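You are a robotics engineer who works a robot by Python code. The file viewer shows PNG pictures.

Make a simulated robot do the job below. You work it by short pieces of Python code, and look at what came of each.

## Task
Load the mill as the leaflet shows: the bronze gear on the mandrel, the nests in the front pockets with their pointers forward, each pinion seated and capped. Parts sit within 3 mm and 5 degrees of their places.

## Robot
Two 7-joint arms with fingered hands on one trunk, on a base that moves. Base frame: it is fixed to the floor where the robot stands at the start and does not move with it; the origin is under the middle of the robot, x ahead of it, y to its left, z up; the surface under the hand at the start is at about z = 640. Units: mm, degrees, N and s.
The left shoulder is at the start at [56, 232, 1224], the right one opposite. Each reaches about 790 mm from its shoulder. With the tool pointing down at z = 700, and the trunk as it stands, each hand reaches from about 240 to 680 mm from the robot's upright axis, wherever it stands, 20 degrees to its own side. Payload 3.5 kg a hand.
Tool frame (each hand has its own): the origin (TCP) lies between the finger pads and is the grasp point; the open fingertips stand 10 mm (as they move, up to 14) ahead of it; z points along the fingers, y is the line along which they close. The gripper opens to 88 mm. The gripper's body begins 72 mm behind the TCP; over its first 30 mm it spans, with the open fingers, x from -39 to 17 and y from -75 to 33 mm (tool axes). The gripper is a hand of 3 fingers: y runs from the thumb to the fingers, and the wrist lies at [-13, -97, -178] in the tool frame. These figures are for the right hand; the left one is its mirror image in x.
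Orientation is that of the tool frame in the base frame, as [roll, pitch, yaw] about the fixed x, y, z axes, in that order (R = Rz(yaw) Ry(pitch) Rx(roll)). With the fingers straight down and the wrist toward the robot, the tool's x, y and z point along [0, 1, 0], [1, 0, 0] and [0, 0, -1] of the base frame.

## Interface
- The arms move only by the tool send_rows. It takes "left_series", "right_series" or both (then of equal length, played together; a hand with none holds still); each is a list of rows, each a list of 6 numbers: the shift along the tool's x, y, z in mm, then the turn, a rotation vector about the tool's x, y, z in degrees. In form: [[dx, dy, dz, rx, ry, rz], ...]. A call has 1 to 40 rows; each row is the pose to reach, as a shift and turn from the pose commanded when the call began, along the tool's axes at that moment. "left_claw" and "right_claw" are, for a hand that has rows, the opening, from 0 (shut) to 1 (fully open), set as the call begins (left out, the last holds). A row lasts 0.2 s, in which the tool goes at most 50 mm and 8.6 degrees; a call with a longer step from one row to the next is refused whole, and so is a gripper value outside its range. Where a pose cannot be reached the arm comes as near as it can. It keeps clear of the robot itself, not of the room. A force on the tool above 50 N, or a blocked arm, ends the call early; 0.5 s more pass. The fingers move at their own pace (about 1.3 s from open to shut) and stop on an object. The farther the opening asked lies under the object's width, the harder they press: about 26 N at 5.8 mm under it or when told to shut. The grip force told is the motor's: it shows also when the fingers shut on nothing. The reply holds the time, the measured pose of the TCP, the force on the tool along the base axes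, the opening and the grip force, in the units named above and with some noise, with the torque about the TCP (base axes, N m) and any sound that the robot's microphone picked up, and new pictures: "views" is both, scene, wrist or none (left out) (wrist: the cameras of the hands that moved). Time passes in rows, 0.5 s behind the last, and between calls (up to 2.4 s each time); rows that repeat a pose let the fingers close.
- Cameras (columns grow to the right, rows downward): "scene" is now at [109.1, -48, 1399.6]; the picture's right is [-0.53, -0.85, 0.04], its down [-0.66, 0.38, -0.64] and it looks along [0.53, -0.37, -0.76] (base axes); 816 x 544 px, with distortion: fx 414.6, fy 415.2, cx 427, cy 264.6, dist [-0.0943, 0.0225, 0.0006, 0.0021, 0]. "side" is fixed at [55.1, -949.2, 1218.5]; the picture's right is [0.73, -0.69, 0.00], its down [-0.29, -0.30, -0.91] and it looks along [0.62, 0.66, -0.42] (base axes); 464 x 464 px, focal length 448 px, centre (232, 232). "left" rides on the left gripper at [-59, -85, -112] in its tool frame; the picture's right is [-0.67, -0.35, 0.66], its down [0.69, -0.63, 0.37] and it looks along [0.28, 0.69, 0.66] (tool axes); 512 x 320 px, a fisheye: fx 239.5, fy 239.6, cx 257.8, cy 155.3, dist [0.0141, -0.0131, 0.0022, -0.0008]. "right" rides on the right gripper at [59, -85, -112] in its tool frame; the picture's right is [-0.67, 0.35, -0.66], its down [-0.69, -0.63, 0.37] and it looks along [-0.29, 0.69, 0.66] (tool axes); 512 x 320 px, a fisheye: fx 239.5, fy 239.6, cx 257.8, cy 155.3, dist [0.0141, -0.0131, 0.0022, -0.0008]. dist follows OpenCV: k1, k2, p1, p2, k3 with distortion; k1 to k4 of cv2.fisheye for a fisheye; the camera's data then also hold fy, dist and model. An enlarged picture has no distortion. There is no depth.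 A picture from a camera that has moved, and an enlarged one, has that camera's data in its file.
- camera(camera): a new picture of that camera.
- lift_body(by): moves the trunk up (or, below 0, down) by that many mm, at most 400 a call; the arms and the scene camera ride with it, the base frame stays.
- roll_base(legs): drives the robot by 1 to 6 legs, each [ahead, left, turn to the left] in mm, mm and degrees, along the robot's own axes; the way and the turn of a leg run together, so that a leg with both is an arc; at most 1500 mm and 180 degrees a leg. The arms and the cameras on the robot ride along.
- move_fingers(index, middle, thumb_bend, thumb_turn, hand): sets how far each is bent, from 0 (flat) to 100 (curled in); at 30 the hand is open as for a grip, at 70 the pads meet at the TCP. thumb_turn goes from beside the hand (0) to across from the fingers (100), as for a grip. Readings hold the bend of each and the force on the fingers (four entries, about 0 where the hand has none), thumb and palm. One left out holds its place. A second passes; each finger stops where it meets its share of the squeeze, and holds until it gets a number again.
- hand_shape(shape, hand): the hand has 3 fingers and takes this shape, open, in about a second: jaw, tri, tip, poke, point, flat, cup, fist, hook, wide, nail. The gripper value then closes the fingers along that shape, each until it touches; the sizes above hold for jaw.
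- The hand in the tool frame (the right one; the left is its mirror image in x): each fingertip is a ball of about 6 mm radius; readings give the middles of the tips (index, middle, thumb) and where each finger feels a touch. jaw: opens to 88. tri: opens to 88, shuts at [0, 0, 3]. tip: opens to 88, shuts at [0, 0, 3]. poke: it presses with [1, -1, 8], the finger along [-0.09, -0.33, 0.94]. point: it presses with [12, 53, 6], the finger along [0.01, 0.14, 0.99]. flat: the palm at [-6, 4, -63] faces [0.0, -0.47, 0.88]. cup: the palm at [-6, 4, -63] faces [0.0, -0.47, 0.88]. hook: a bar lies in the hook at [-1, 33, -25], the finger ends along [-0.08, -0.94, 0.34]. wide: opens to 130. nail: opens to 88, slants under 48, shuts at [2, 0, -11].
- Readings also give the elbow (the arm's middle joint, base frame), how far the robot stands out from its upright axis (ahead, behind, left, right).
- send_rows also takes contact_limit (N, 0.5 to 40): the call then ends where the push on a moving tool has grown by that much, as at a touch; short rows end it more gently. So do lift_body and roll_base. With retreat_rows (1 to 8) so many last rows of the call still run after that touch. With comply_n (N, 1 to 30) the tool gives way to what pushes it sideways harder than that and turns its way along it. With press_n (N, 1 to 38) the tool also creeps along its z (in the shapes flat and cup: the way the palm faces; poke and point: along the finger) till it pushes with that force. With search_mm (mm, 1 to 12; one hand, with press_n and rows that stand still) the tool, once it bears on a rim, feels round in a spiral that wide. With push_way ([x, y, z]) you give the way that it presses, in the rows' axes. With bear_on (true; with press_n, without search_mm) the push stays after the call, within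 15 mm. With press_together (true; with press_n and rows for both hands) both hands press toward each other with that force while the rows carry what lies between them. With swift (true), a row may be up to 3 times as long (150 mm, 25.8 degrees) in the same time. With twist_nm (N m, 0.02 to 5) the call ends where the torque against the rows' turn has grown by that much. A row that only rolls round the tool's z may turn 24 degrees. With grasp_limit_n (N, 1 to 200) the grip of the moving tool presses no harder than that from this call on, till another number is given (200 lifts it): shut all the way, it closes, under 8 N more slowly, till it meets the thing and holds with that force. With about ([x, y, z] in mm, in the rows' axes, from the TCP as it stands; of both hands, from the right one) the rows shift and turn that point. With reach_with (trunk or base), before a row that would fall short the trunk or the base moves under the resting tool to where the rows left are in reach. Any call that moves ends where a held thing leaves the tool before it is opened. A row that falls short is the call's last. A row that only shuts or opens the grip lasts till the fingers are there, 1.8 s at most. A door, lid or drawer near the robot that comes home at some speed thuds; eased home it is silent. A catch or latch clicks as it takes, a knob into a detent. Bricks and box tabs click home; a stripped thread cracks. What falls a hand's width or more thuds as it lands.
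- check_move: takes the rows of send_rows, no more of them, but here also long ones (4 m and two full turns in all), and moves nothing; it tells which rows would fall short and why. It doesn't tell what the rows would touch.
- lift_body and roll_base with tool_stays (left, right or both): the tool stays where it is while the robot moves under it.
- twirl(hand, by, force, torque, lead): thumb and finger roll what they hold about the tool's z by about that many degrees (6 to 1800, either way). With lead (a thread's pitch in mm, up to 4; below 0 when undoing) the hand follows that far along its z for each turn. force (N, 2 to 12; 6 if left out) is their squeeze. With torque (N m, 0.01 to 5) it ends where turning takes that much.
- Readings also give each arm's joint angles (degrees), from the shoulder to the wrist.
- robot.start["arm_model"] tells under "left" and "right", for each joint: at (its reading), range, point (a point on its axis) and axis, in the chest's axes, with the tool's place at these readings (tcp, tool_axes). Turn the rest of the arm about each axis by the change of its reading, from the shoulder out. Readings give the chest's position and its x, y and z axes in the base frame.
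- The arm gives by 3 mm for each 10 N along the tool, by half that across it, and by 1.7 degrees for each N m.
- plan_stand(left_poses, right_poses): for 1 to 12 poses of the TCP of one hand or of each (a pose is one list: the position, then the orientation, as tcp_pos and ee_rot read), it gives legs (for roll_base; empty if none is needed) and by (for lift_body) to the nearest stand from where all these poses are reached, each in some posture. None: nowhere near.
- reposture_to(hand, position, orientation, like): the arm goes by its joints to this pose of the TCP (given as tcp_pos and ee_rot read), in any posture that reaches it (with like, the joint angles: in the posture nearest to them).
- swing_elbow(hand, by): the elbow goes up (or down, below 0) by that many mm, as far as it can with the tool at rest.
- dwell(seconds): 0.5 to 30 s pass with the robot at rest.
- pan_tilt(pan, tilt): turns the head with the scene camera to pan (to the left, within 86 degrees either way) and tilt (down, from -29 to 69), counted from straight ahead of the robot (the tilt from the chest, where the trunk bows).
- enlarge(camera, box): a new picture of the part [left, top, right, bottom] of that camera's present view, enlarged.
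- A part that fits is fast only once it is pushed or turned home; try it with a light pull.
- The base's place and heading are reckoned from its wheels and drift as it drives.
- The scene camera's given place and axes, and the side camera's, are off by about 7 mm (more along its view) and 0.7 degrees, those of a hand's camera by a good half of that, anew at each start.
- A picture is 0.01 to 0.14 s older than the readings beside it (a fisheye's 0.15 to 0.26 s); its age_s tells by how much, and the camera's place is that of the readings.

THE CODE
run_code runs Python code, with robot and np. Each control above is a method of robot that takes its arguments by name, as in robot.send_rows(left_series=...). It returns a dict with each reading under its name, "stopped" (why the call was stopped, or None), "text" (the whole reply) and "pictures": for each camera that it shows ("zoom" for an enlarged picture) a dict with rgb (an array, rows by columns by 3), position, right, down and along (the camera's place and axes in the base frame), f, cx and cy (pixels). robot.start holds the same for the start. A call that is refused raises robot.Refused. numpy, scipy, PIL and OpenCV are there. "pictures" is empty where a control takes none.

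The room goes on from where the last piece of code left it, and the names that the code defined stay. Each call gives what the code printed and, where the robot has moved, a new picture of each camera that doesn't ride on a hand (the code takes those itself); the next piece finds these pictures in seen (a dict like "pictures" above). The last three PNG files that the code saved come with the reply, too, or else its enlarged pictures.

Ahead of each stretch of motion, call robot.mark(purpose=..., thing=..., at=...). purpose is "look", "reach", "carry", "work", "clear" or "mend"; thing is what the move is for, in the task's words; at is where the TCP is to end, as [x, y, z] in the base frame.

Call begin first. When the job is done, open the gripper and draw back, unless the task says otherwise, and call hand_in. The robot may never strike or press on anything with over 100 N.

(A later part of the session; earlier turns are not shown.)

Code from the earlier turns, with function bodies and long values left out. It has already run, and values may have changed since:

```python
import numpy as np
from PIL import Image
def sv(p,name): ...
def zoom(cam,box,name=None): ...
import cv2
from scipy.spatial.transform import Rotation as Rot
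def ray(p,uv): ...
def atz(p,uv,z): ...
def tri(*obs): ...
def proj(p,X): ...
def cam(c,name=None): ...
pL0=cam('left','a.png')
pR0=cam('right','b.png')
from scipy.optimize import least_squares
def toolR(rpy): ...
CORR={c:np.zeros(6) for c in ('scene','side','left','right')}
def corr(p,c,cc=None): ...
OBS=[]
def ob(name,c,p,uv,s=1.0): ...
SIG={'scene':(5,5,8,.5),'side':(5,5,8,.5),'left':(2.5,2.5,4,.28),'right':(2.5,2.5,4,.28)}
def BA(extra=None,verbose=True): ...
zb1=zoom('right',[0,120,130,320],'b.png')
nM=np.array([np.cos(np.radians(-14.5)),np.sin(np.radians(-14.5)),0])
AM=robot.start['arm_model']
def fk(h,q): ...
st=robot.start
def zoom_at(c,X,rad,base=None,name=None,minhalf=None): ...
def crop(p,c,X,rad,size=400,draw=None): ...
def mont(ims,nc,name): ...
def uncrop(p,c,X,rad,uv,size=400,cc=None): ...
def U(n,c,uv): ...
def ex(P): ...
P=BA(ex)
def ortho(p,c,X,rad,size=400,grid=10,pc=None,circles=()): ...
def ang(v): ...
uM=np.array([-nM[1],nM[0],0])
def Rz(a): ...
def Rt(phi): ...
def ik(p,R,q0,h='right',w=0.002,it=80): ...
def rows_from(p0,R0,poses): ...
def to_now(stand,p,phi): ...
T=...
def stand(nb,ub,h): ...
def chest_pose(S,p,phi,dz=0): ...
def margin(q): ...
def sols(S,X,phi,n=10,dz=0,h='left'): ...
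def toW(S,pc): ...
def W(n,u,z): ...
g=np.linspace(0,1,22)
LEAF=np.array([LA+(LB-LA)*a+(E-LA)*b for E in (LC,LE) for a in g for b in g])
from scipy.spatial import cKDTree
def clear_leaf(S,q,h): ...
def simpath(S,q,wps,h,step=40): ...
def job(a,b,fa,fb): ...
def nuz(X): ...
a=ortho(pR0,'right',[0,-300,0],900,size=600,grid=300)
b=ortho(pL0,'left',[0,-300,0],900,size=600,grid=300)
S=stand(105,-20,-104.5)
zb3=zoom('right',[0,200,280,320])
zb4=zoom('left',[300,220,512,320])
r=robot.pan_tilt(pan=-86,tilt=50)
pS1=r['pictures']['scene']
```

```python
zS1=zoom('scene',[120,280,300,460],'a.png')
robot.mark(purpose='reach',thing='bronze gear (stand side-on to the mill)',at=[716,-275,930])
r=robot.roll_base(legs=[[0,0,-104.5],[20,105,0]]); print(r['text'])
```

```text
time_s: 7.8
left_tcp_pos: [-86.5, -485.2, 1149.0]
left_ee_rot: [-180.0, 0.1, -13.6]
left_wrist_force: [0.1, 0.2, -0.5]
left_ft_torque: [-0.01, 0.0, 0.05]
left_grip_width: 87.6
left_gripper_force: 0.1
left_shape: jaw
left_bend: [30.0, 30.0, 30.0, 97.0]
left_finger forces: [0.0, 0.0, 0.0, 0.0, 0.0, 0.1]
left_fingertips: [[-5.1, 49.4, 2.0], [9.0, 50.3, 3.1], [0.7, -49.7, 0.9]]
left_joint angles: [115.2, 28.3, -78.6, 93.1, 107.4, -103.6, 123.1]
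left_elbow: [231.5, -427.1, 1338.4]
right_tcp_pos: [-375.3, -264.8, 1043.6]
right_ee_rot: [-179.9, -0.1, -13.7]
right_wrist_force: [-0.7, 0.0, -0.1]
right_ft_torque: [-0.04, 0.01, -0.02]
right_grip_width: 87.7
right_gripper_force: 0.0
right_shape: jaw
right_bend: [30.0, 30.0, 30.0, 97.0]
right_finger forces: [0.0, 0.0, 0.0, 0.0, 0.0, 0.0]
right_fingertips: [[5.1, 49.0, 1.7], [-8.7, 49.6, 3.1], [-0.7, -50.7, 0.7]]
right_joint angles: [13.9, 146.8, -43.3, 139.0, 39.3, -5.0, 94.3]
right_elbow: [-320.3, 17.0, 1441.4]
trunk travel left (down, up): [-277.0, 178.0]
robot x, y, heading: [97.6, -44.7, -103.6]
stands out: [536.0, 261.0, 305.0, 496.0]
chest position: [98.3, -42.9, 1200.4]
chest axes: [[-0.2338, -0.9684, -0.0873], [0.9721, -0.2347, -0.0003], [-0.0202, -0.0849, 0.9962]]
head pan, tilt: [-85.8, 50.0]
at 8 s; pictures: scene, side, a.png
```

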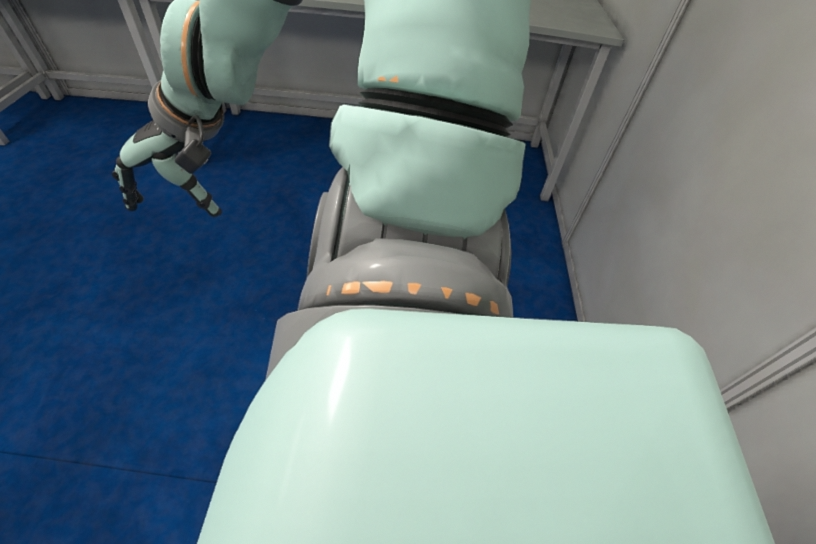

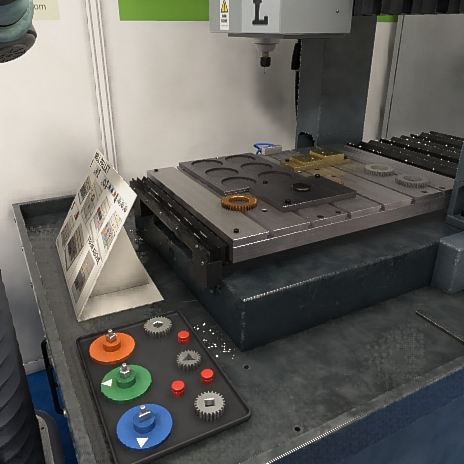

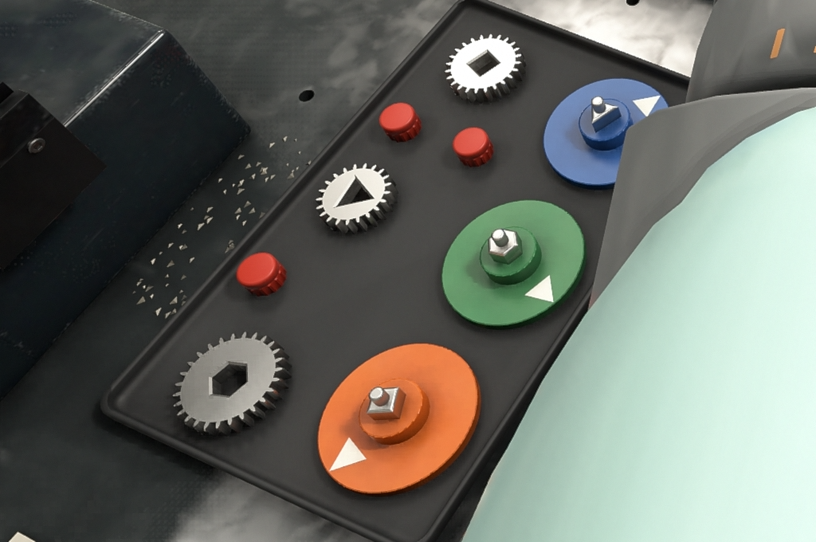

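```python
robot.mark(purpose='look',thing='tray and mill table',at=[-86.5,-485.2,1149.0])
r=robot.pan_tilt(pan=62,tilt=48); last=r
pS2=r['pictures']['scene']
zS2=zoom_at('scene',[400,-400,660],175,pS2,'a.png')
zS3=zoom_at('scene',[760,-290,860],190,pS2,'b.png')
```

```text
at 11 s; pictures: scene, side, a.png, b.png
```

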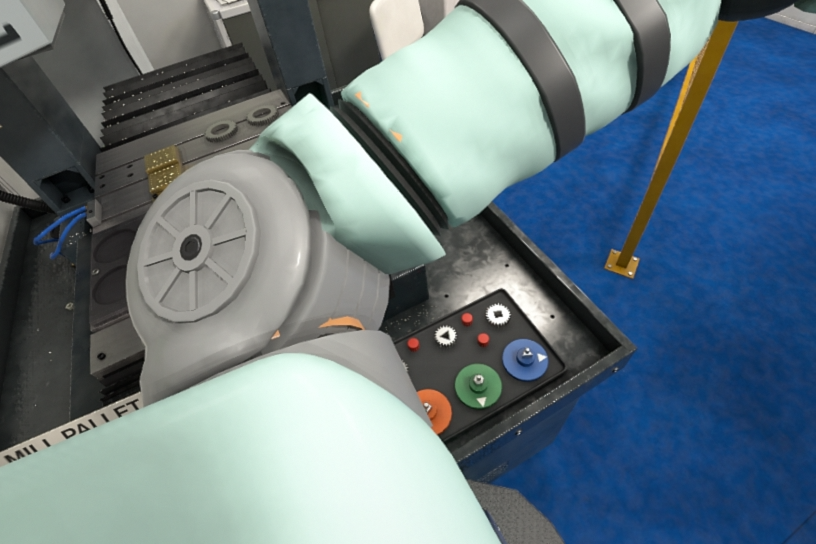

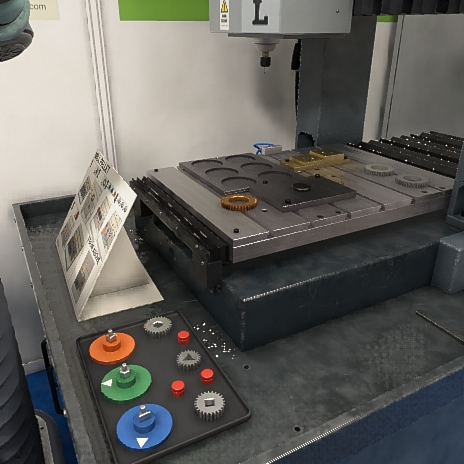

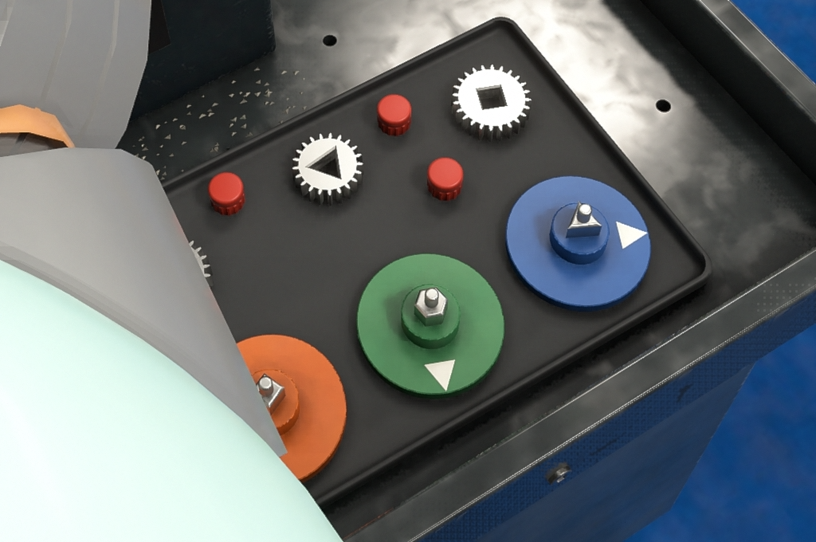

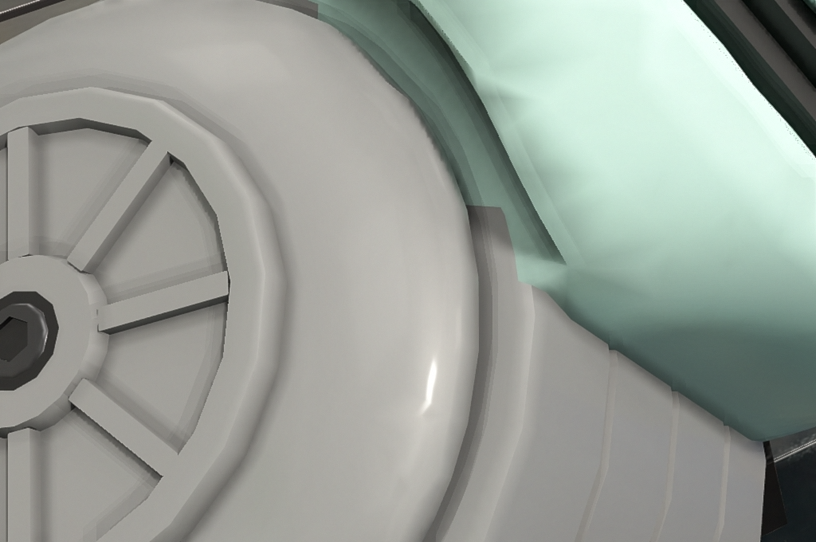

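```python
for n,uv in dict(Opin=(378,394),Gpin=(499,236),Bpin=(597,102),Otip=(331,471),Gtip=(553,303),hexp=(229,377),sqp=(483,63),cap1=(259,270),cap2=(398,118),cap3=(472,142)).items(): ob(n,'scene',zS1,uv,1.2)
N0=len(OBS)
for n,uv in dict(Opin=(265,381),Gpin=(432,294),Bpin=(585,210),Btip=(647,235),Gtip=(445,391),sqp=(492,97),cap1=(226,187),cap2=(395,108),cap3=(446,171)).items(): ob(n,'scene',zS2,uv,1.2)
DR=np.zeros(3)
def drift(p,d):
    R=Rz(d[2]); q=dict(p); q['position']=R@np.array(p['position'])+[d[0],d[1],0]
    for k in ('right','down','along'): q[k]=R@np.array(p[k])
    return q
POSEN={}   # per-picture pose noise groups
def BA2(extra=None,verbose=True,show=None):
    global DR
    names=sorted({o[0] for o in OBS}); cams=list(CORR); ix={n:i for i,n in enumerate(names)}
    X0=[P[n] for n in names]
    x0=np.concatenate([np.concatenate([CORR[c] for c in cams]),DR,np.ravel(X0)])
    groups={}
    for i,(n,c,p,uv,s) in enumerate(OBS): groups.setdefault((c,i<N0 or c=='side',tuple(p['position']),p['f'],p['cx'],p['cy']),[]).append(i)
    G=[(k[0],k[1],OBS[v[0]][2],np.array([ix[OBS[i][0]] for i in v]),np.array([OBS[i][3] for i in v]),np.array([OBS[i][4] for i in v])[:,None],v) for k,v in groups.items()]
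    def res(x):
        cc={c:x[6*i:6*i+6] for i,c in enumerate(cams)}; d=x[24:27]; X=x[27:].reshape(-1,3)
        r=[]
        for c,old,p,ii,uv,s,_ in G:
            q=corr(p,c,cc[c]); q=drift(q,d) if old else q
            r.append(((proj(q,X[ii])-uv)/s).ravel())
        for c in cams:
            s=SIG[c]; r+=[cc[c][:3]/np.array(s[:3]),cc[c][3:]/s[3]]
        r.append(d/[10,10,2])
        if extra: r.append(np.array(extra({n:X[i] for i,n in enumerate(names)})))
        return np.concatenate(r)
    s=least_squares(res,x0,loss='soft_l1',f_scale=2); x=s.x
    for i,c in enumerate(cams): CORR[c]=x[6*i:6*i+6]
    DR=x[24:27]
    for i,n in enumerate(names): P[n]=x[27+3*i:30+3*i]
    cov=np.linalg.inv(s.jac.T@s.jac); sd=np.sqrt(np.diag(cov))
    if verbose:
        for i,c in enumerate(cams): print(c,CORR[c].round(2),sd[6*i:6*i+6].round(2))
        print('drift',DR,sd[24:27])
        for n in (show or names): i=ix[n]; print(n,P[n].round(1),sd[27+3*i:30+3*i].round(1))
        order=[i for g in G for i in g[-1]]; r=s.fun[:2*len(OBS)].reshape(-1,2)
        print('rms',np.sqrt((r**2).mean()),[(OBS[i][0],OBS[i][1],r[k].round(1)) for k,i in enumerate(order) if np.abs(r[k]).max()>2])
np.set_printoptions(precision=2,suppress=True,linewidth=160)
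P0={k:v.copy() for k,v in P.items()}
BA2(ex,show=['Opin','Gpin','Bpin','cap1','cap2','cap3','hexp','sqp','mand','sT','sP'])
Cp=np.array(last['chest position']);Cr=np.array(last['chest axes']).T; S=(0,0,0)
qL=np.array(last['left_joint angles']); pl=np.array(last['left_tcp_pos']); Rl=toolR(last['left_ee_rot'])
tgt=np.array([716.5,-275,950]); 
pc,Rc=chest_pose(S,tgt,-40)
for q0 in ([-30,28,68,118,70,-100,45],[40,15,110,110,26,-108,-19],[44,138,-122,118,-19,-21,170]):
    q,e,an,pts=ik(pc,Rc,q0,h='left'); print('goal',q,e,nuz(toW(S,pts[3])))
    for t in np.linspace(0,1,9):
        qq=qL+(q-qL)*t; pp,RR,pts,_=fk('left',qq); print('   ',nuz(toW(S,pp)).round(),nuz(toW(S,pts[3])).round(),round(clear_leaf(S,qq,'left')))
print(robot.check_move(left_series=rows_from(pl,Rl,[(W(330,-520,1100),Rt(-80)),(W(620,-330,1000),Rt(-55)),(tgt,Rt(-40))]))['text'])
```

```text
scene [ 3.09  7.82 13.87 -0.36  0.26 -0.29] [1.71 2.73 1.89 0.17 0.15 0.11]
side [ 0.66 -0.8   2.6  -0.05  0.09 -0.14] [3.51 2.87 3.74 0.12 0.14 0.16]
left [-1.85  1.68 -1.62 -0.01 -0.28  0.26] [2.23 2.17 2.71 0.2  0.23 0.2 ]
right [ 2.63  0.33  2.78 -0.1   0.28  0.01] [2.09 1.62 2.22 0.17 0.17 0.11]
drift [3.25 1.89 1.68] [1.22 1.23 0.16]
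Opin [ 379.4 -272.1  690.6] [1.6 1.3 3.5]
Gpin [ 351.9 -373.7  690.6] [1.7 1.7 3.5]
Bpin [ 326.4 -475.4  690.6] [1.8 2.1 3.5]
cap1 [ 498.  -342.4  660.9] [2.2 1.7 3.7]
cap2 [ 465.2 -458.9  660.9] [2.3 2.2 3.7]
cap3 [ 410.1 -448.2  660.9] [2.  2.1 3.7]
hexp [ 481.1 -277.9  658.2] [2.1 1.5 3.6]
sqp [ 428.5 -511.5  658.2] [2.2 2.3 3.6]
mand [ 884.7 -299.1  873. ] [4.2 2.7 3.3]
sT [ 625.9 -355.8  855.9] [2.8 2.1 3.1]
sP [ 859.4 -205.3  866.6] [4.  2.4 3.3]
rms 0.4511127425159511 []
goal [ -32.52   25.81   70.62  119.97   73.57 -103.58   49.42] 0.0023359906260867138 [485.66 130.94 995.63]
    [  37. -489. 1152.] [ 333. -351. 1337.] 315
    [  20. -467. 1133.] [ 361. -371. 1249.] 309
    [  42. -477. 1130.] [ 393. -364. 1160.] 294
    [ 109. -509. 1116.] [ 426. -327. 1075.] 250
    [ 222. -534. 1071.] [ 456. -263. 1004.] 176
    [ 368. -517. 1000.] [ 480. -176.  955.] 79
    [ 525. -431.  932.] [494. -73. 935.] -5
    [ 666. -278.  904.] [496.  33. 949.] 5
    [762. -87. 950.] [486. 131. 996.] 51
goal [  43.69   32.11  116.97  119.58   30.45 -133.74  -16.15] 0.005115197203101768 [ 508.54 -232.69 1012.39]
    [  37. -489. 1152.] [ 333. -351. 1337.] 315
    [  12. -479. 1246.] [ 350. -362. 1303.] 312
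    [  59. -498. 1350.] [ 373. -368. 1268.] 309
    [ 182. -532. 1425.] [ 400. -368. 1228.] 306
    [ 363. -553. 1438.] [ 428. -359. 1185.] 295
    [ 562. -524. 1374.] [ 455. -341. 1139.] 274
    [ 723. -425. 1244.] [ 479. -314. 1094.] 241
    [ 797. -266. 1088.] [ 497. -277. 1050.] 197
    [762. -87. 950.] [ 509. -233. 1012.] 129
goal [  43.28  141.09 -116.79  119.62  -10.94  -17.75  160.49] 0.012890220513950269 [ 566.77   34.93 1382.75]
    [  37. -489. 1152.] [ 333. -351. 1337.] 315
    [ 142. -572. 1116.] [ 417. -350. 1307.] 312
    [ 270. -615. 1066.] [ 496. -324. 1278.] 307
    [ 404. -611. 1011.] [ 561. -274. 1257.] 293
    [ 530. -560.  961.] [ 608. -208. 1250.] 278
    [ 635. -470.  926.] [ 633. -135. 1262.] 267
    [ 711. -352.  910.] [ 634.  -64. 1290.] 210
    [ 754. -220.  918.] [ 611.   -5. 1333.] 184
    [762. -87. 950.] [ 567.   35. 1383.] 169
every row is in reach
left fingertips at the last pose, as now bent (base frame): [[753.0, -310.0, 948.0], [763.0, -300.0, 947.0], [681.0, -242.0, 949.0]]
at 11 s; pictures: scene, side
```

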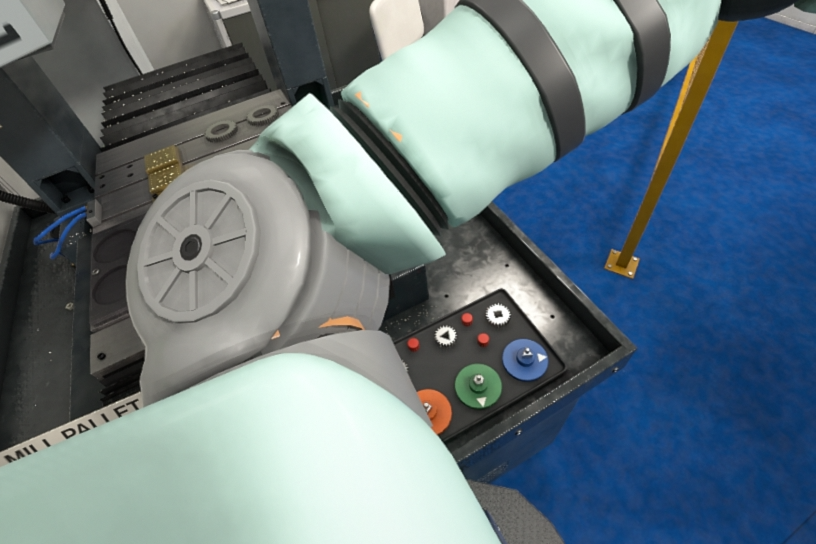

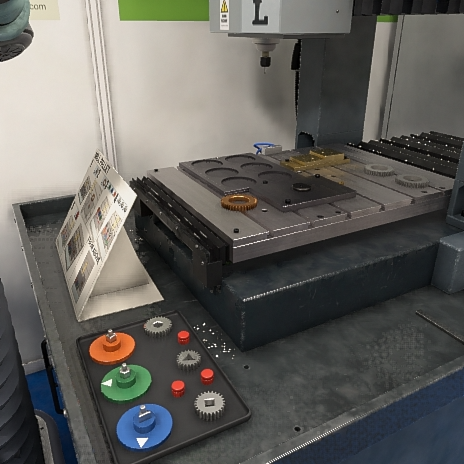

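```python
def D(X):
    X=np.array(X,float); return Rz(DR[2])@X+[DR[0],DR[1],0]
def DC(p,c): return drift(corr(p,c),DR)
T={k:D(v) for k,v in dict(gear=(716.5,-275,862),mand=(871.7,-326.7,876),O=(367,-285,668),G=(337,-386,668),B=(308,-487,668),pO=(853,-2,875),pB=(830,-92,875),pG=(807.5,-182,875),hex=(468,-293,659),tri=(451,-416,659),sq=(408,-526,659),c1=(484,-358,660),c2=(448,-474,660),c3=(393,-461,660)).items()}
LEAF=np.array([D(x) for x in LEAF]); LT=cKDTree(LEAF)
nM=Rz(DR[2])@nM; uM=Rz(DR[2])@uM
def ik(p,R,q0,h='left',it=80,k=3.0,pw=5):
    q=np.array(q0,float); rg=np.array(AM[h]['range']); mid=rg.mean(1); half=(rg[:,1]-rg[:,0])/2
    for _ in range(it):
        pp,RR,pts,axs=fk(h,q)
        e=np.concatenate([(p-pp)/200,Rot.from_matrix(R@RR.T).as_rotvec()])
        J=np.concatenate([np.cross(axs,pp-pts)/200,axs],1).T
        Ji=J.T@np.linalg.inv(J@J.T+1e-3*np.eye(6))
        dq=np.degrees(Ji@e)+(np.eye(7)-Ji@J)@(-((q-mid)/half)**pw*k)
        m=np.abs(dq).max()
        if m>12: dq*=12/m
        q=np.clip(q+dq,rg[:,0],rg[:,1])
        if np.linalg.norm(e)<2e-3 and _>3: break
    pp,RR,pts,axs=fk(h,q)
    return q,np.linalg.norm(p-pp),np.degrees(np.linalg.norm(Rot.from_matrix(R@RR.T).as_rotvec())),pts
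def simp(q,wps,k=3,pw=15,step=30):
    res=[]
    for (X0,f0),(X1,f1) in zip(wps[:-1],wps[1:]):
        X0=np.array(X0,float);X1=np.array(X1,float)
        n=int(max(np.linalg.norm(X1-X0)/step,abs(f1-f0)/6,1))+1
        for t in np.linspace(0,1,n+1)[1:]:
            p,R=chest_pose(S,X0+(X1-X0)*t,f0+(f1-f0)*t)
            qn,e,a,pts=ik(p,R,q,it=15,k=k,pw=pw)
            res.append((e+a,margin(qn).min(),clear_leaf(S,qn,'left'),np.abs(qn-q).max(),abs(qn[5]))); q=qn
    r=np.array(res); return q,np.array([r[:,0].max(),r[:,1].min(),r[:,2].min(),r[:,3].max(),r[:,4].min(),r[:,4].max()]),nuz(toW(S,pts[3]))
def way(a,b,fa,fb):
    A=np.array(T[a],float);B=np.array(T[b],float)
    v1=W(545,-350,820);v2=W(650,-320,925);v3=W(760,-150,925)
    return [(A,fa),(A+[0,0,60],fa),(v1,fa*.75+fb*.25),(v2,fa*.6+fb*.4),(v3,fa*.35+fb*.65),(B+[0,0,50],fb),(B,fb)]
np.set_printoptions(precision=0,suppress=True,linewidth=160)
seq=[('G','pG',21.6,-30),('B','pB',-64,-70),('O','pO',111,20),('hex','pG',16,-30),('tri','pB',-37,-50),('sq','pO',-23,-20),('c1','pO',40,-10)]
first=[(pl,-103.6),(W(330,-520,1100),-80),(W(620,-330,1000),-55),(T['gear']+[0,0,80],-40),(T['gear'],-40)]
for q0,lab in ((qL,'present'),([-32,26,70,120,73,-103,49],'low'),([-40,125,-55,118,97,40,34],'high')):
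    print(lab)
    if lab=='present': q,r,el=simp(np.array(q0,float),first)
    else:
        q,_,_,_=ik(*chest_pose(S,T['gear']+[0,0,80],-40),q0,pw=15); q,r,el=simp(q,first[3:])
    print(' gear',q,r,el)
    q,r,el=simp(q,[(T['gear'],-40),(T['gear']+[0,0,30],-40),(T['mand']+[0,0,20],-35),(T['mand'],-35)]); print(' mand',q,r,el)
    prev=('mand',-35)
    for a,b,d,fb in seq:
        q,r,el=simp(q,way(a,prev[0],fb-d,prev[1])[::-1]); print(' ',a,q,r,el)
        q,r,el=simp(q,way(a,b,fb-d,fb)); print('   ',b,q,r,el); prev=(b,fb)
```

```text
present
 gear [  86.  143. -147.  109.    1.  -21.  132.] [ 51.   0. 127.   8.  15. 104.] [ 586.   76. 1291.]
 mand [  94.  124. -147.   69.   32.   10.  108.] [189.   0. 125.  11.   1.  21.] [ 627.  -22. 1282.]
  G [ 16.  56. -74. 110.  27. -99. 163.] [  8.   0.  63.  37.   1. 109.] [ 575. -128. 1013.]
    pG [  87.  147. -147.   91.  -18.   -4.  144.] [102.   0.  62.  11.   0. 109.] [ 576.   92. 1288.]
  B [  11.   17.  -20.   82.   28. -124.  160.] [ 57.   0.   1.  26.   0. 149.] [ 416. -126.  911.]
    pB [-46.  32.  81.  61. 113. -89. -39.] [  0.  13.  -9.   9.  74. 137.] [ 504.  166. 1061.]
  O [-45.   7.   2. 114.  21. -34.   9.] [ 0. 15.  6.  7. 34. 93.] [365. 161. 986.]
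    pO [-29.  21. 100.  83.  41. -90.  50.] [  0.  14.  11.   7.  38. 127.] [468. 115. 981.]
  hex [-40.   9.   7. 109.  -5. -51.  76.] [  0.  18.   9.   8.  51. 134.] [380. 142. 971.]
    pG [-26.  20.  87.  95.  65. -90.  19.] [  0.  17.  14.   6.  55. 129.] [468.  96. 968.]
  tri [-11.   8.   9.  96.   0. -92. 113.] [  0.  18.  14.   6.  92. 139.] [389.  -1. 905.]
    pB [-34.  25.  96.  74.  89. -93. -17.] [  0.  18.  15.   7.  93. 135.] [ 482.  135. 1006.]
  sq [  15.    6.   14.   70.   -0. -104.  132.] [  0.  18.  13.   9.  95. 141.] [ 379. -146.  909.]
    pO [-36.  22. 102.  72.  72. -83.   0.] [  0.  20.  11.   8.  83. 143.] [ 466.  147. 1008.]
  c1 [-31.  14.   9. 104.   4. -54.  70.] [  0.  17.  -1.   7.  54. 130.] [417. 100. 949.]
    pO [-35.  20. 101.  77.  64. -82.  13.] [  0.  17.   4.   8.  58. 132.] [461. 142. 999.]
low
 gear [-28.  15.  69. 112.  61. -88.  30.] [ 0. 28. 32.  5. 88. 97.] [442. 102. 959.]
 mand [-18.  44.  71.  67.  59. -77.  19.] [ 0. 30. 28.  9. 77. 93.] [ 570.   32. 1017.]
  G [-22.  11. -11. 108.  -7. -76.  92.] [  0.  17.  -3.  10.  76. 124.] [396.  58. 924.]
    pG [-30.  21.  83.  94.  66. -86.  21.] [  0.  17.   4.   5.  79. 126.] [467. 115. 980.]
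  B [   9.   -1.    1.   82.   -1. -112.  137.] [  0.  18.  10.   6.  90. 144.] [ 337. -109.  899.]
    pB [-39.  31.  92.  61. 105. -99. -36.] [  0.  18.   3.   9.  94. 135.] [ 508.  145. 1038.]
  O [-44.  -2.   8. 114.  32. -38.  -8.] [  0.  15.  -1.   7.  38. 103.] [322. 151. 977.]
    pO [-24.  22. 106.  83.  38. -91.  45.] [  0.  14.  13.   7.  41. 127.] [476.  95. 972.]
  hex [-39.   1.  13. 109.  -2. -48.  63.] [  0.  17.   9.   7.  48. 130.] [343. 133. 961.]
    pG [-20.  20.  93.  95.  63. -95.  15.] [  0.  17.  13.   7.  52. 129.] [471.  71. 955.]
  tri [-10.   1.  16.  96.  -6. -87. 105.] [  0.  18.  12.   5.  87. 134.] [358.  -8. 901.]
    pB [-30.  25. 102.  74.  86. -98. -17.] [  0.  17.  14.   7.  91. 132.] [488. 117. 995.]
  sq [  16.    2.   21.   70.   -8. -100.  126.] [  0.  18.  14.   9. 100. 136.] [ 359. -150.  909.]
    pO [-33.  23. 106.  72.  70. -86.  -1.] [  0.  18.  11.   8.  86. 138.] [ 472.  135. 1000.]
  c1 [-30.   9.  14. 104.   5. -53.  62.] [  0.  17.   4.   7.  53. 129.] [393.  95. 941.]
    pO [-32.  21. 105.  77.  62. -84.  11.] [  0.  17.   9.   7.  57. 130.] [466. 131. 992.]
high
 gear [-43. 120. -56. 111. 125.  48.  14.] [  0.  16. 114.   7.  48.  52.] [ 621. -102. 1310.]
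 mand [-34. 106. -54.  67.  72.  18.  83.] [  0.  20. 121.  19.  18.  50.] [ 641.  -55. 1258.]
  G [-66. 147.  24. 131. 159.  98.  -2.] [404.   0. 170.  15.  22.  98.] [ 535. -250. 1316.]
    pG [-25. 112. -88.  95. 107.  48.  40.] [371.   0. 167.   8.  33.  96.] [ 634.  -61. 1285.]
  B [-66. 147.  50. 128. 164. 106.  -7.] [506.   0. 106.  32.  17. 112.] [ 526. -255. 1323.]
    pB [ -34.   90. -100.   61.   69.   91.   23.] [492.   0. 153.  26.  29. 113.] [ 639.   14. 1203.]
  O [ -66.  147.   28.  143. -164.   73.  -29.] [835.   0. 152. 116.  24. 164.] [ 534. -251. 1317.]
    pO [ -38.   18.   90.   86. -164.   84.  172.] [498.   0.  28. 100.  71. 119.] [ 450.  152. 1003.]
  hex [ -18.  -23.   53.  113. -164.   47.  156.] [268.   0.  -2.   7.  47. 124.] [247.  31. 926.]
    pG [ -37.   22.   76.   94. -157.   79.  160.] [231.   0.   2.   7.  52. 113.] [ 468.  142. 1003.]
  tri [   8.  -23.   63.  126. -164.   60.  172.] [313.   0.   9.  14.  60. 123.] [249. -84. 912.]
    pB [ -45.   25.   82.   74. -128.   79.  118.] [330.   0.  10.  14.  65. 119.] [ 473.  172. 1041.]
  sq [  42.  -23.   86.  133. -164.   46.  172.] [489.   0.  10.  33.  46. 124.] [ 230. -220.  963.]
    pO [ -13.   36.  139.   71.   47. -103.  -17.] [153.   0.  21.  61.  11. 119.] [535.  43. 986.]
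  c1 [-19. -13.  38. 105.  12. -50.  24.] [  0.   1. -11.   6.  50. 128.] [293.  39. 916.]
    pO [-23.  25. 117.  76.  55. -92.   5.] [  0.   9.   8.   6.  55. 125.] [487.  93. 977.]
at 11 s; pictures: none, as the robot has not moved
```

```python
zl=zoom('side',[70,135,170,235],'a.png')
Cp0=Cp.copy()
for dz,du in ((0,0),(40,0),(70,0),(40,-60),(40,50)):
    Cp=Cp0+[0,0,dz]+du*uM
    print('dz',dz,'du',du)
    q,_,_,_=ik(*chest_pose(S,T['mand'],-25),[-18,44,71,67,59,-77,19],pw=15)
    prev=('mand',-25); out=[]
    for a,b,d,fb in [('G','pG',21.6,-30),('B','pB',-64,-70),('O','pO',111,20),('hex','pG',16,-30),('tri','pB',83,10),('sq','pO',67,10),('c1','pO',40,-10)]:
        q,r1,el=simp(q,way(a,prev[0],fb-d,prev[1])[::-1],pw=5,k=1); q4=q[3]
        q,r2,el=simp(q,way(a,b,fb-d,fb),pw=5,k=1); prev=(b,fb)
        print('  ',a,r1[:3],r2[:3],round(q4),round(q[3]),el)
Cp=Cp0
```

```text
dz 0 du 0
   G [ 0. 17.  3.] [ 0. 17.  1.] 108 94 [467. 117. 982.]
   B [ 0. 17.  9.] [ 0. 16. 11.] 82 61 [ 510.  137. 1032.]
   O [ 0. 15. -2.] [ 0. 14. 12.] 114 83 [471. 108. 977.]
   hex [ 0. 17.  9.] [ 0. 17. 14.] 109 95 [468.  95. 967.]
   tri [ 0. 17.  4.] [ 0. 17.  7.] 99 94 [462.  94. 963.]
   sq [ 0. 18. 10.] [ 0. 18. 11.] 86 82 [460. 131. 990.]
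   c1 [ 0. 18. -2.] [ 0. 17.  3.] 104 77 [ 459.  146. 1003.]
dz 40 du 0
   G [ 0. 21. 46.] [ 0. 21. 38.] 98 90 [ 460.  121. 1021.]
   B [ 0. 13. 46.] [ 0. 13. 41.] 71 55 [ 509.  141. 1076.]
   O [ 0. 19. 27.] [ 0. 16. 35.] 104 78 [ 464.  107. 1013.]
   hex [ 0. 19.  9.] [ 0. 21. 14.] 99 90 [ 460.  112. 1014.]
   tri [ 0. 22. 16.] [ 0. 21. 19.] 89 89 [ 453.   95. 1000.]
   sq [ 0. 21. 43.] [ 0. 21. 44.] 76 77 [ 454.  134. 1029.]
   c1 [ 0. 21.  7.] [ 0. 21. 12.] 94 72 [ 453.  152. 1044.]
dz 70 du 0
   G [ 0. 18. 71.] [ 0. 20. 65.] 90 86 [ 459.  124. 1053.]
   B [ 0. 12. 70.] [ 0. 12. 65.] 61 49 [ 515.  139. 1108.]
   O [ 0. 21. 27.] [ 0. 16. 35.] 96 73 [ 461.  106. 1041.]
   hex [ 0. 17.  9.] [ 0. 24. 14.] 91 86 [ 458.  120. 1050.]
   tri [ 0. 25. 24.] [ 0. 23. 27.] 81 85 [ 449.   96. 1029.]
   sq [ 0. 23. 66.] [ 0. 24. 68.] 67 72 [ 452.  136. 1059.]
   c1 [ 0. 23. 14.] [ 0. 23. 18.] 86 67 [ 453.  154. 1077.]
dz 40 du -60
   G [ 0. 14. 60.] [ 0. 14. 49.] 103 84 [ 455.   82. 1036.]
   B [ 0. 10. 59.] [ 0. 11. 50.] 83 34 [ 535.   85. 1111.]
   O [ 0. 13. 27.] [ 0.  9. 35.] 104 67 [ 471.   75. 1039.]
   hex [ 0. 15.  9.] [ 0. 14. 14.] 100 84 [ 455.   80. 1034.]
   tri [ 0. 15. 31.] [ 0. 14. 34.] 94 82 [ 452.   61. 1017.]
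   sq [ 0. 14. 52.] [ 0. 14. 56.] 85 65 [ 463.   94. 1053.]
   c1 [ 0. 14. 17.] [ 0. 14. 22.] 97 57 [ 470.  106. 1070.]
dz 40 du 50
   G [ 0. 26. 36.] [ 0. 27. 32.] 93 93 [ 469.  150. 1011.]
   B [ 0. 16. 37.] [ 0. 15. 35.] 57 65 [ 502.  179. 1056.]
   O [ 0. 24. 27.] [ 0. 22. 35.] 102 85 [462. 131. 996.]
   hex [ 0. 21.  9.] [ 0. 27. 14.] 97 93 [ 466.  134. 1000.]
   tri [ 0. 27.  8.] [ 0. 27. 10.] 84 93 [456. 118. 987.]
   sq [ 0. 27. 39.] [ 0. 27. 38.] 65 84 [ 452.  162. 1010.]
   c1 [ 0. 27.  2.] [ 0. 27.  7.] 91 81 [ 448.  184. 1026.]
at 11 s; pictures: a.png
```

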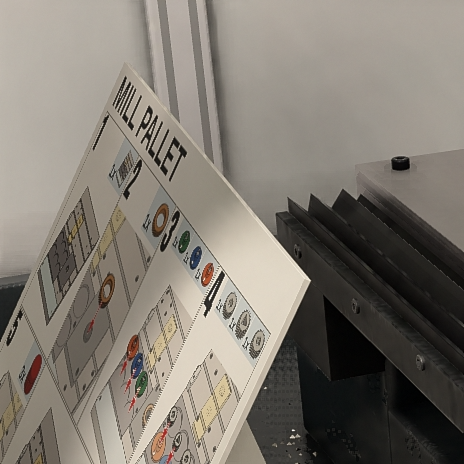

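```python
np.set_printoptions(precision=1,suppress=True,linewidth=160)
S0d=DC(robot.start['pictures']['scene'],'scene'); zlc=DC(zl,'side')
A_,e1=tri((S0d,(353.5,256)),(zlc,(307,279))); B_,e2=tri((S0d,(60,301)),(zlc,(126,64)))
print(nuz(A_),e1,nuz(B_),e2)
LA,LB=A_,B_; LC=D([362.9,-147.4,642]); LE=LA*[1,1,0]+[0,0,642]
LEAF=np.array([LA+(LB-LA)*a+(E-LA)*b for E in (LC,LE) for a in g for b in g]); LT=cKDTree(LEAF)
robot.mark(purpose='reach',thing='bronze gear',at=[float(x) for x in T['gear']+[0,0,70]])
last=robot.lift_body(by=55); print(last['text'])
Cp=np.array(last['chest position']);Cr=np.array(last['chest axes']).T
qL=np.array(last['left_joint angles'])
tgt=T['gear']+[0,0,75]
for q0 in ([-30,28,68,118,70,-100,45],[0,20,90,115,55,-115,20],[40,15,110,110,26,-108,-19]):
    q,e,an,pts=ik(*chest_pose(S,tgt,-40),q0,pw=15); print('goal',q,e,nuz(toW(S,pts[3])))
    for t in np.linspace(0,1,9):
        qq=qL+(q-qL)*t; pp,RR,pts,_=fk('left',qq); print('   ',nuz(toW(S,pp)).round(),nuz(toW(S,pts[3])).round(),round(clear_leaf(S,qq,'left')))
```

```text
[539.4 -60.9 905.9] [0.3, 0.3] [564.5 360.5 905. ] [1.37, 1.37]
time_s: 11.8
left_tcp_pos: [-88.9, -486.5, 1203.6]
left_ee_rot: [-180.0, 0.0, -13.6]
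left_wrist_force: [-0.2, -0.5, 0.2]
left_ft_torque: [0.02, 0.01, 0.0]
left_grip_width: 87.6
left_gripper_force: 0.1
left_shape: jaw
left_bend: [30.0, 30.0, 30.0, 97.0]
left_finger forces: [0.0, 0.1, 0.0, 0.0, 0.0, 0.0]
left_fingertips: [[-5.1, 49.4, 2.0], [9.0, 50.3, 3.1], [0.7, -49.7, 0.9]]
left_joint angles: [118.8, 28.0, -87.7, 90.2, 108.2, -91.9, 117.4]
left_elbow: [237.3, -394.2, 1421.0]
right_tcp_pos: [-376.9, -264.5, 1096.0]
right_ee_rot: [-179.8, -0.3, -13.6]
right_wrist_force: [-1.4, 0.1, 0.1]
right_ft_torque: [0.0, -0.01, -0.06]
right_grip_width: 87.7
right_gripper_force: 0.0
right_shape: jaw
right_bend: [30.0, 30.0, 30.0, 97.0]
right_finger forces: [0.0, 0.0, 0.0, 0.0, 0.0, 0.0]
right_fingertips: [[5.1, 49.0, 1.7], [-8.7, 49.6, 3.1], [-0.7, -50.7, 0.7]]
right_joint angles: [8.7, 143.5, -38.1, 136.6, 58.6, -7.9, 77.1]
right_elbow: [-331.5, 27.5, 1489.6]
trunk travel left (down, up): [-332.0, 123.0]
robot x, y, heading: [97.3, -44.5, -103.6]
stands out: [538.0, 261.0, 298.0, 509.0]
chest position: [97.6, -28.8, 1258.4]
chest axes: [[-0.2345, -0.9711, -0.0435], [0.972, -0.2348, 0.0022], [-0.0123, -0.0418, 0.9991]]
head pan, tilt: [61.9, 48.1]
goal [-30.3  18.   67.6 113.   62.3 -91.2  34.8] 2.168510761003426e-05 [ 452.7  113.4 1022.9]
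    [  21. -492. 1207.] [ 314. -335. 1422.] 376
    [ -15. -456. 1183.] [ 336. -365. 1335.] 370
    [ -14. -458. 1188.] [ 363. -367. 1243.] 361
    [  38. -496. 1188.] [ 392. -340. 1153.] 323
    [ 145. -544. 1151.] [ 421. -284. 1075.] 248
    [ 299. -554. 1071.] [ 444. -203. 1015.] 148
    [ 479. -483.  975.] [ 460. -101.  984.] 64
    [ 647. -317.  913.] [463.   8. 986.] 58
    [765. -84. 937.] [ 453.  113. 1023.] 97
goal [  -2.1   12.3   91.5  113.4   56.4 -111.7   15.9] 3.5364828502156206e-05 [436.2 -24.1 971. ]
    [  21. -492. 1207.] [ 314. -335. 1422.] 376
    [ -27. -452. 1224.] [ 327. -361. 1354.] 372
    [ -24. -458. 1270.] [ 345. -370. 1281.] 366
    [  41. -507. 1305.] [ 368. -361. 1206.] 351
    [ 170. -570. 1292.] [ 392. -331. 1133.] 311
    [ 347. -594. 1215.] [ 415. -279. 1066.] 243
    [ 537. -528. 1096.] [ 432. -207. 1013.] 156
    [ 692. -349.  984.] [ 440. -120.  980.] 82
    [765. -84. 937.] [436. -24. 971.] 63
goal [  32.9   23.4  120.6  112.7   33.4 -118.8  -20.6] 0.00032949827144305565 [ 471.3 -199.1 1026.2]
    [  21. -492. 1207.] [ 314. -335. 1422.] 376
    [ -30. -459. 1286.] [ 327. -353. 1380.] 373
    [  -7. -470. 1391.] [ 347. -365. 1335.] 369
    [ 101. -519. 1473.] [ 371. -368. 1286.] 366
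    [ 282. -571. 1488.] [ 399. -361. 1231.] 354
    [ 499. -576. 1412.] [ 425. -340. 1175.] 325
    [ 689. -492. 1259.] [ 448. -305. 1119.] 277
    [ 790. -313. 1081.] [ 464. -257. 1068.] 210
    [765. -84. 937.] [ 471. -199. 1026.] 123
at 12 s; pictures: scene, side
```

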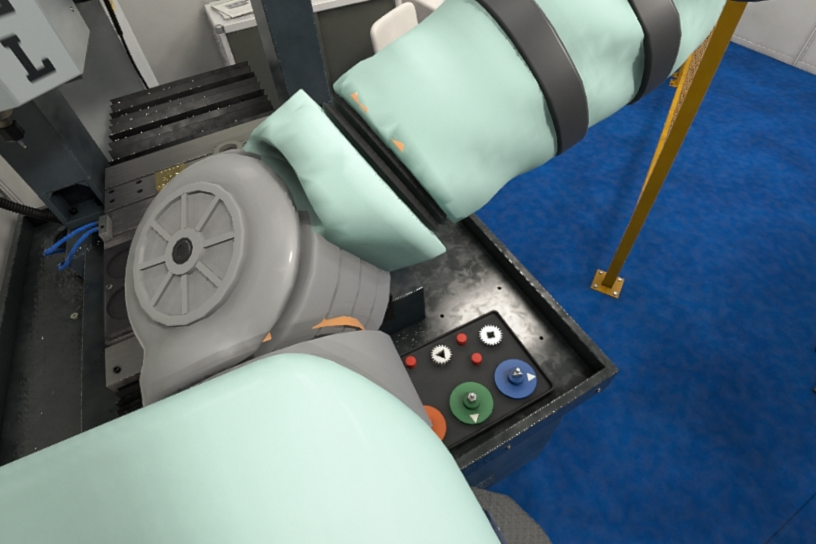

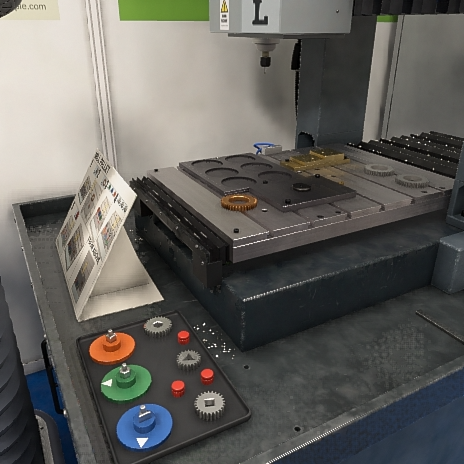

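```python
tgt=W(665,-290,975)
q,e,an,pts=ik(*chest_pose(S,tgt,-50),[-5,18,55,115,55,-115,45],pw=15); print('goal',q,e,nuz(toW(S,pts[3])))
for t in np.linspace(0,1,9):
    qq=qL+(q-qL)*t; pp,RR,pts,_=fk('left',qq); print('   ',nuz(toW(S,pp)).round(),nuz(toW(S,pts[3])).round(),round(clear_leaf(S,qq,'left')))
def show(r,keys=('left_tcp_pos','left_ee_rot','left_wrist_force','left_ft_torque','left_grip_width','left_gripper_force','left_finger forces','left_fingertips','left_joint angles')):
    global Cp,Cr,last
    last=r
    Cp=np.array(r['chest position']);Cr=np.array(r['chest axes']).T
    print('t',r['time_s'],'stopped',r['stopped'],' | '.join(f"{k[5:]} {r[k]}" for k in keys))
    print('  elbow',nuz(np.array(r['left_elbow'])),'leaf',round(clear_leaf(S,r['left_joint angles'],'left')),'chest',r['chest position'],'base',r['robot x, y, heading'])
    known=set(robot.start)
    for k in r:
        if k not in known: print('  *',k,r[k])
try:
    r=robot.reposture_to(hand='left',position=[float(x) for x in tgt],orientation=[180,0,40],like=[float(x) for x in q]); show(r)
    pL1=cam('left','a.png')
except robot.Refused as e: print('refused',e)
```

```text
goal [  -1.1   16.4   50.4  124.6   50.6 -120.7   52.1] 0.00018055900467948456 [449.9 -48.9 975. ]
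    [  21. -492. 1207.] [ 314. -335. 1422.] 376
    [ -10. -459. 1193.] [ 329. -361. 1353.] 372
    [ -14. -454. 1205.] [ 348. -370. 1279.] 367
    [  20. -480. 1220.] [ 369. -360. 1205.] 351
    [  99. -525. 1215.] [ 392. -331. 1134.] 311
    [ 221. -558. 1175.] [ 414. -283. 1071.] 248
    [ 375. -544. 1103.] [ 432. -218. 1020.] 166
    [ 534. -456. 1024.] [ 445. -138.  987.] 91
    [ 665. -290.  975.] [450. -49. 975.] 59
t 15.7 stopped None tcp_pos [584.7, -430.9, 974.7] | ee_rot [179.9, 0.1, 40.0] | wrist_force [-0.9, 1.0, 0.1] | ft_torque [0.04, 0.0, 0.03] | grip_width 87.6 | gripper_force 0.0 | finger forces [0.0, 0.0, 0.0, 0.1, 0.0, 0.0] | fingertips [[-5.1, 49.4, 2.0], [9.0, 50.3, 3.1], [0.7, -49.7, 0.9]] | joint angles [-2.5, 17.8, 49.3, 125.2, 52.0, -120.9, 54.6]
  elbow [459.9 -41.9 976.1] leaf 51 chest [101.1, -28.4, 1256.1] base [97.3, -44.6, -103.6]
at 16 s; pictures: scene, side, a.png
```

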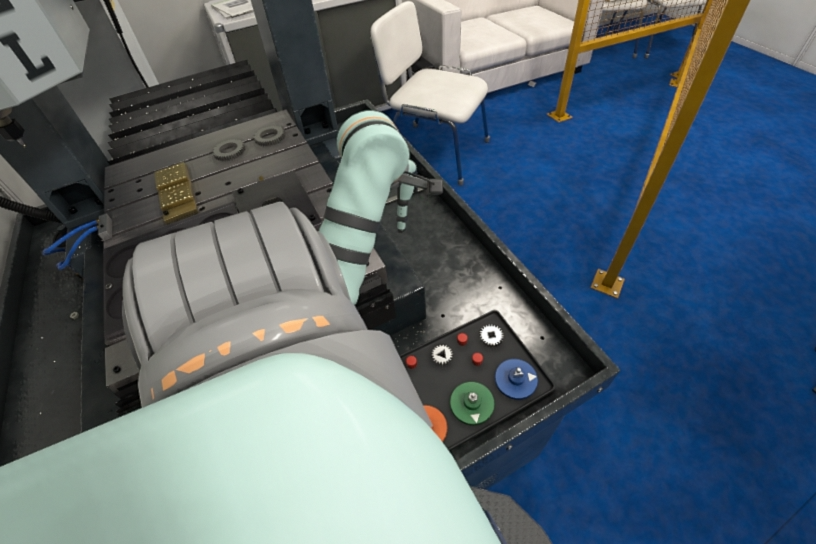

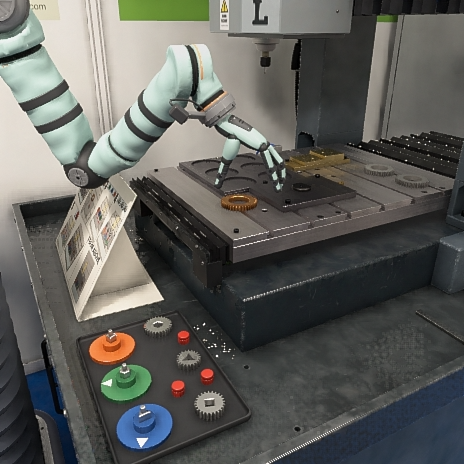

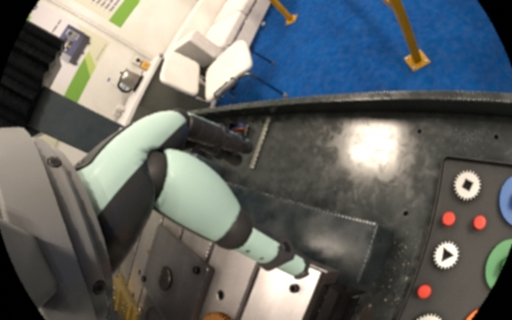

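```python
def feat_view(names,base,c='left',rad=16,name='a.png',size=300,nc=4,rads={}):
    out={};ims=[]
    for n in names:
        X=P[n]; uv=proj(corr(base,c),X)[0]; H,W_=base['rgb'].shape[:2]
        if not(3<uv[0]<W_-3 and 3<uv[1]<H-3): continue
        rd=rads.get(n,rad)
        z=zoom_at(c,X,rd*1.3,base)
        im=crop(z,c,X,rd,size); cv2.drawMarker(im,(size//2,size//2),(255,0,255),cv2.MARKER_CROSS,14,1)
        cv2.putText(im,n,(4,16),0,.55,(0,255,255),1)
        out[n]=(z,c,X.copy(),rd,size,CORR[c].copy()); ims.append(im)
    mont(ims,nc,name); return out
def add_feats(fv,d,sig=1.5,floor=0.0012):
    for n,uv in d.items():
        z,c,X,rd,size,cc=fv[n]; u,s=uncrop(z,c,X,rd,uv,size,cc)
        ob(n,c,z,u,np.hypot(sig/s,floor*z['f']))
P['trip']=np.mean([P[f'tri{j}'] for j in range(3)],0)
fv=feat_view(['sq0','sq2','tri0','tri1','cap1','cap2','cap3','sT','hole1','hole2','sFR','mand'],pL1)
```

```text
at 16 s; pictures: a.png
```

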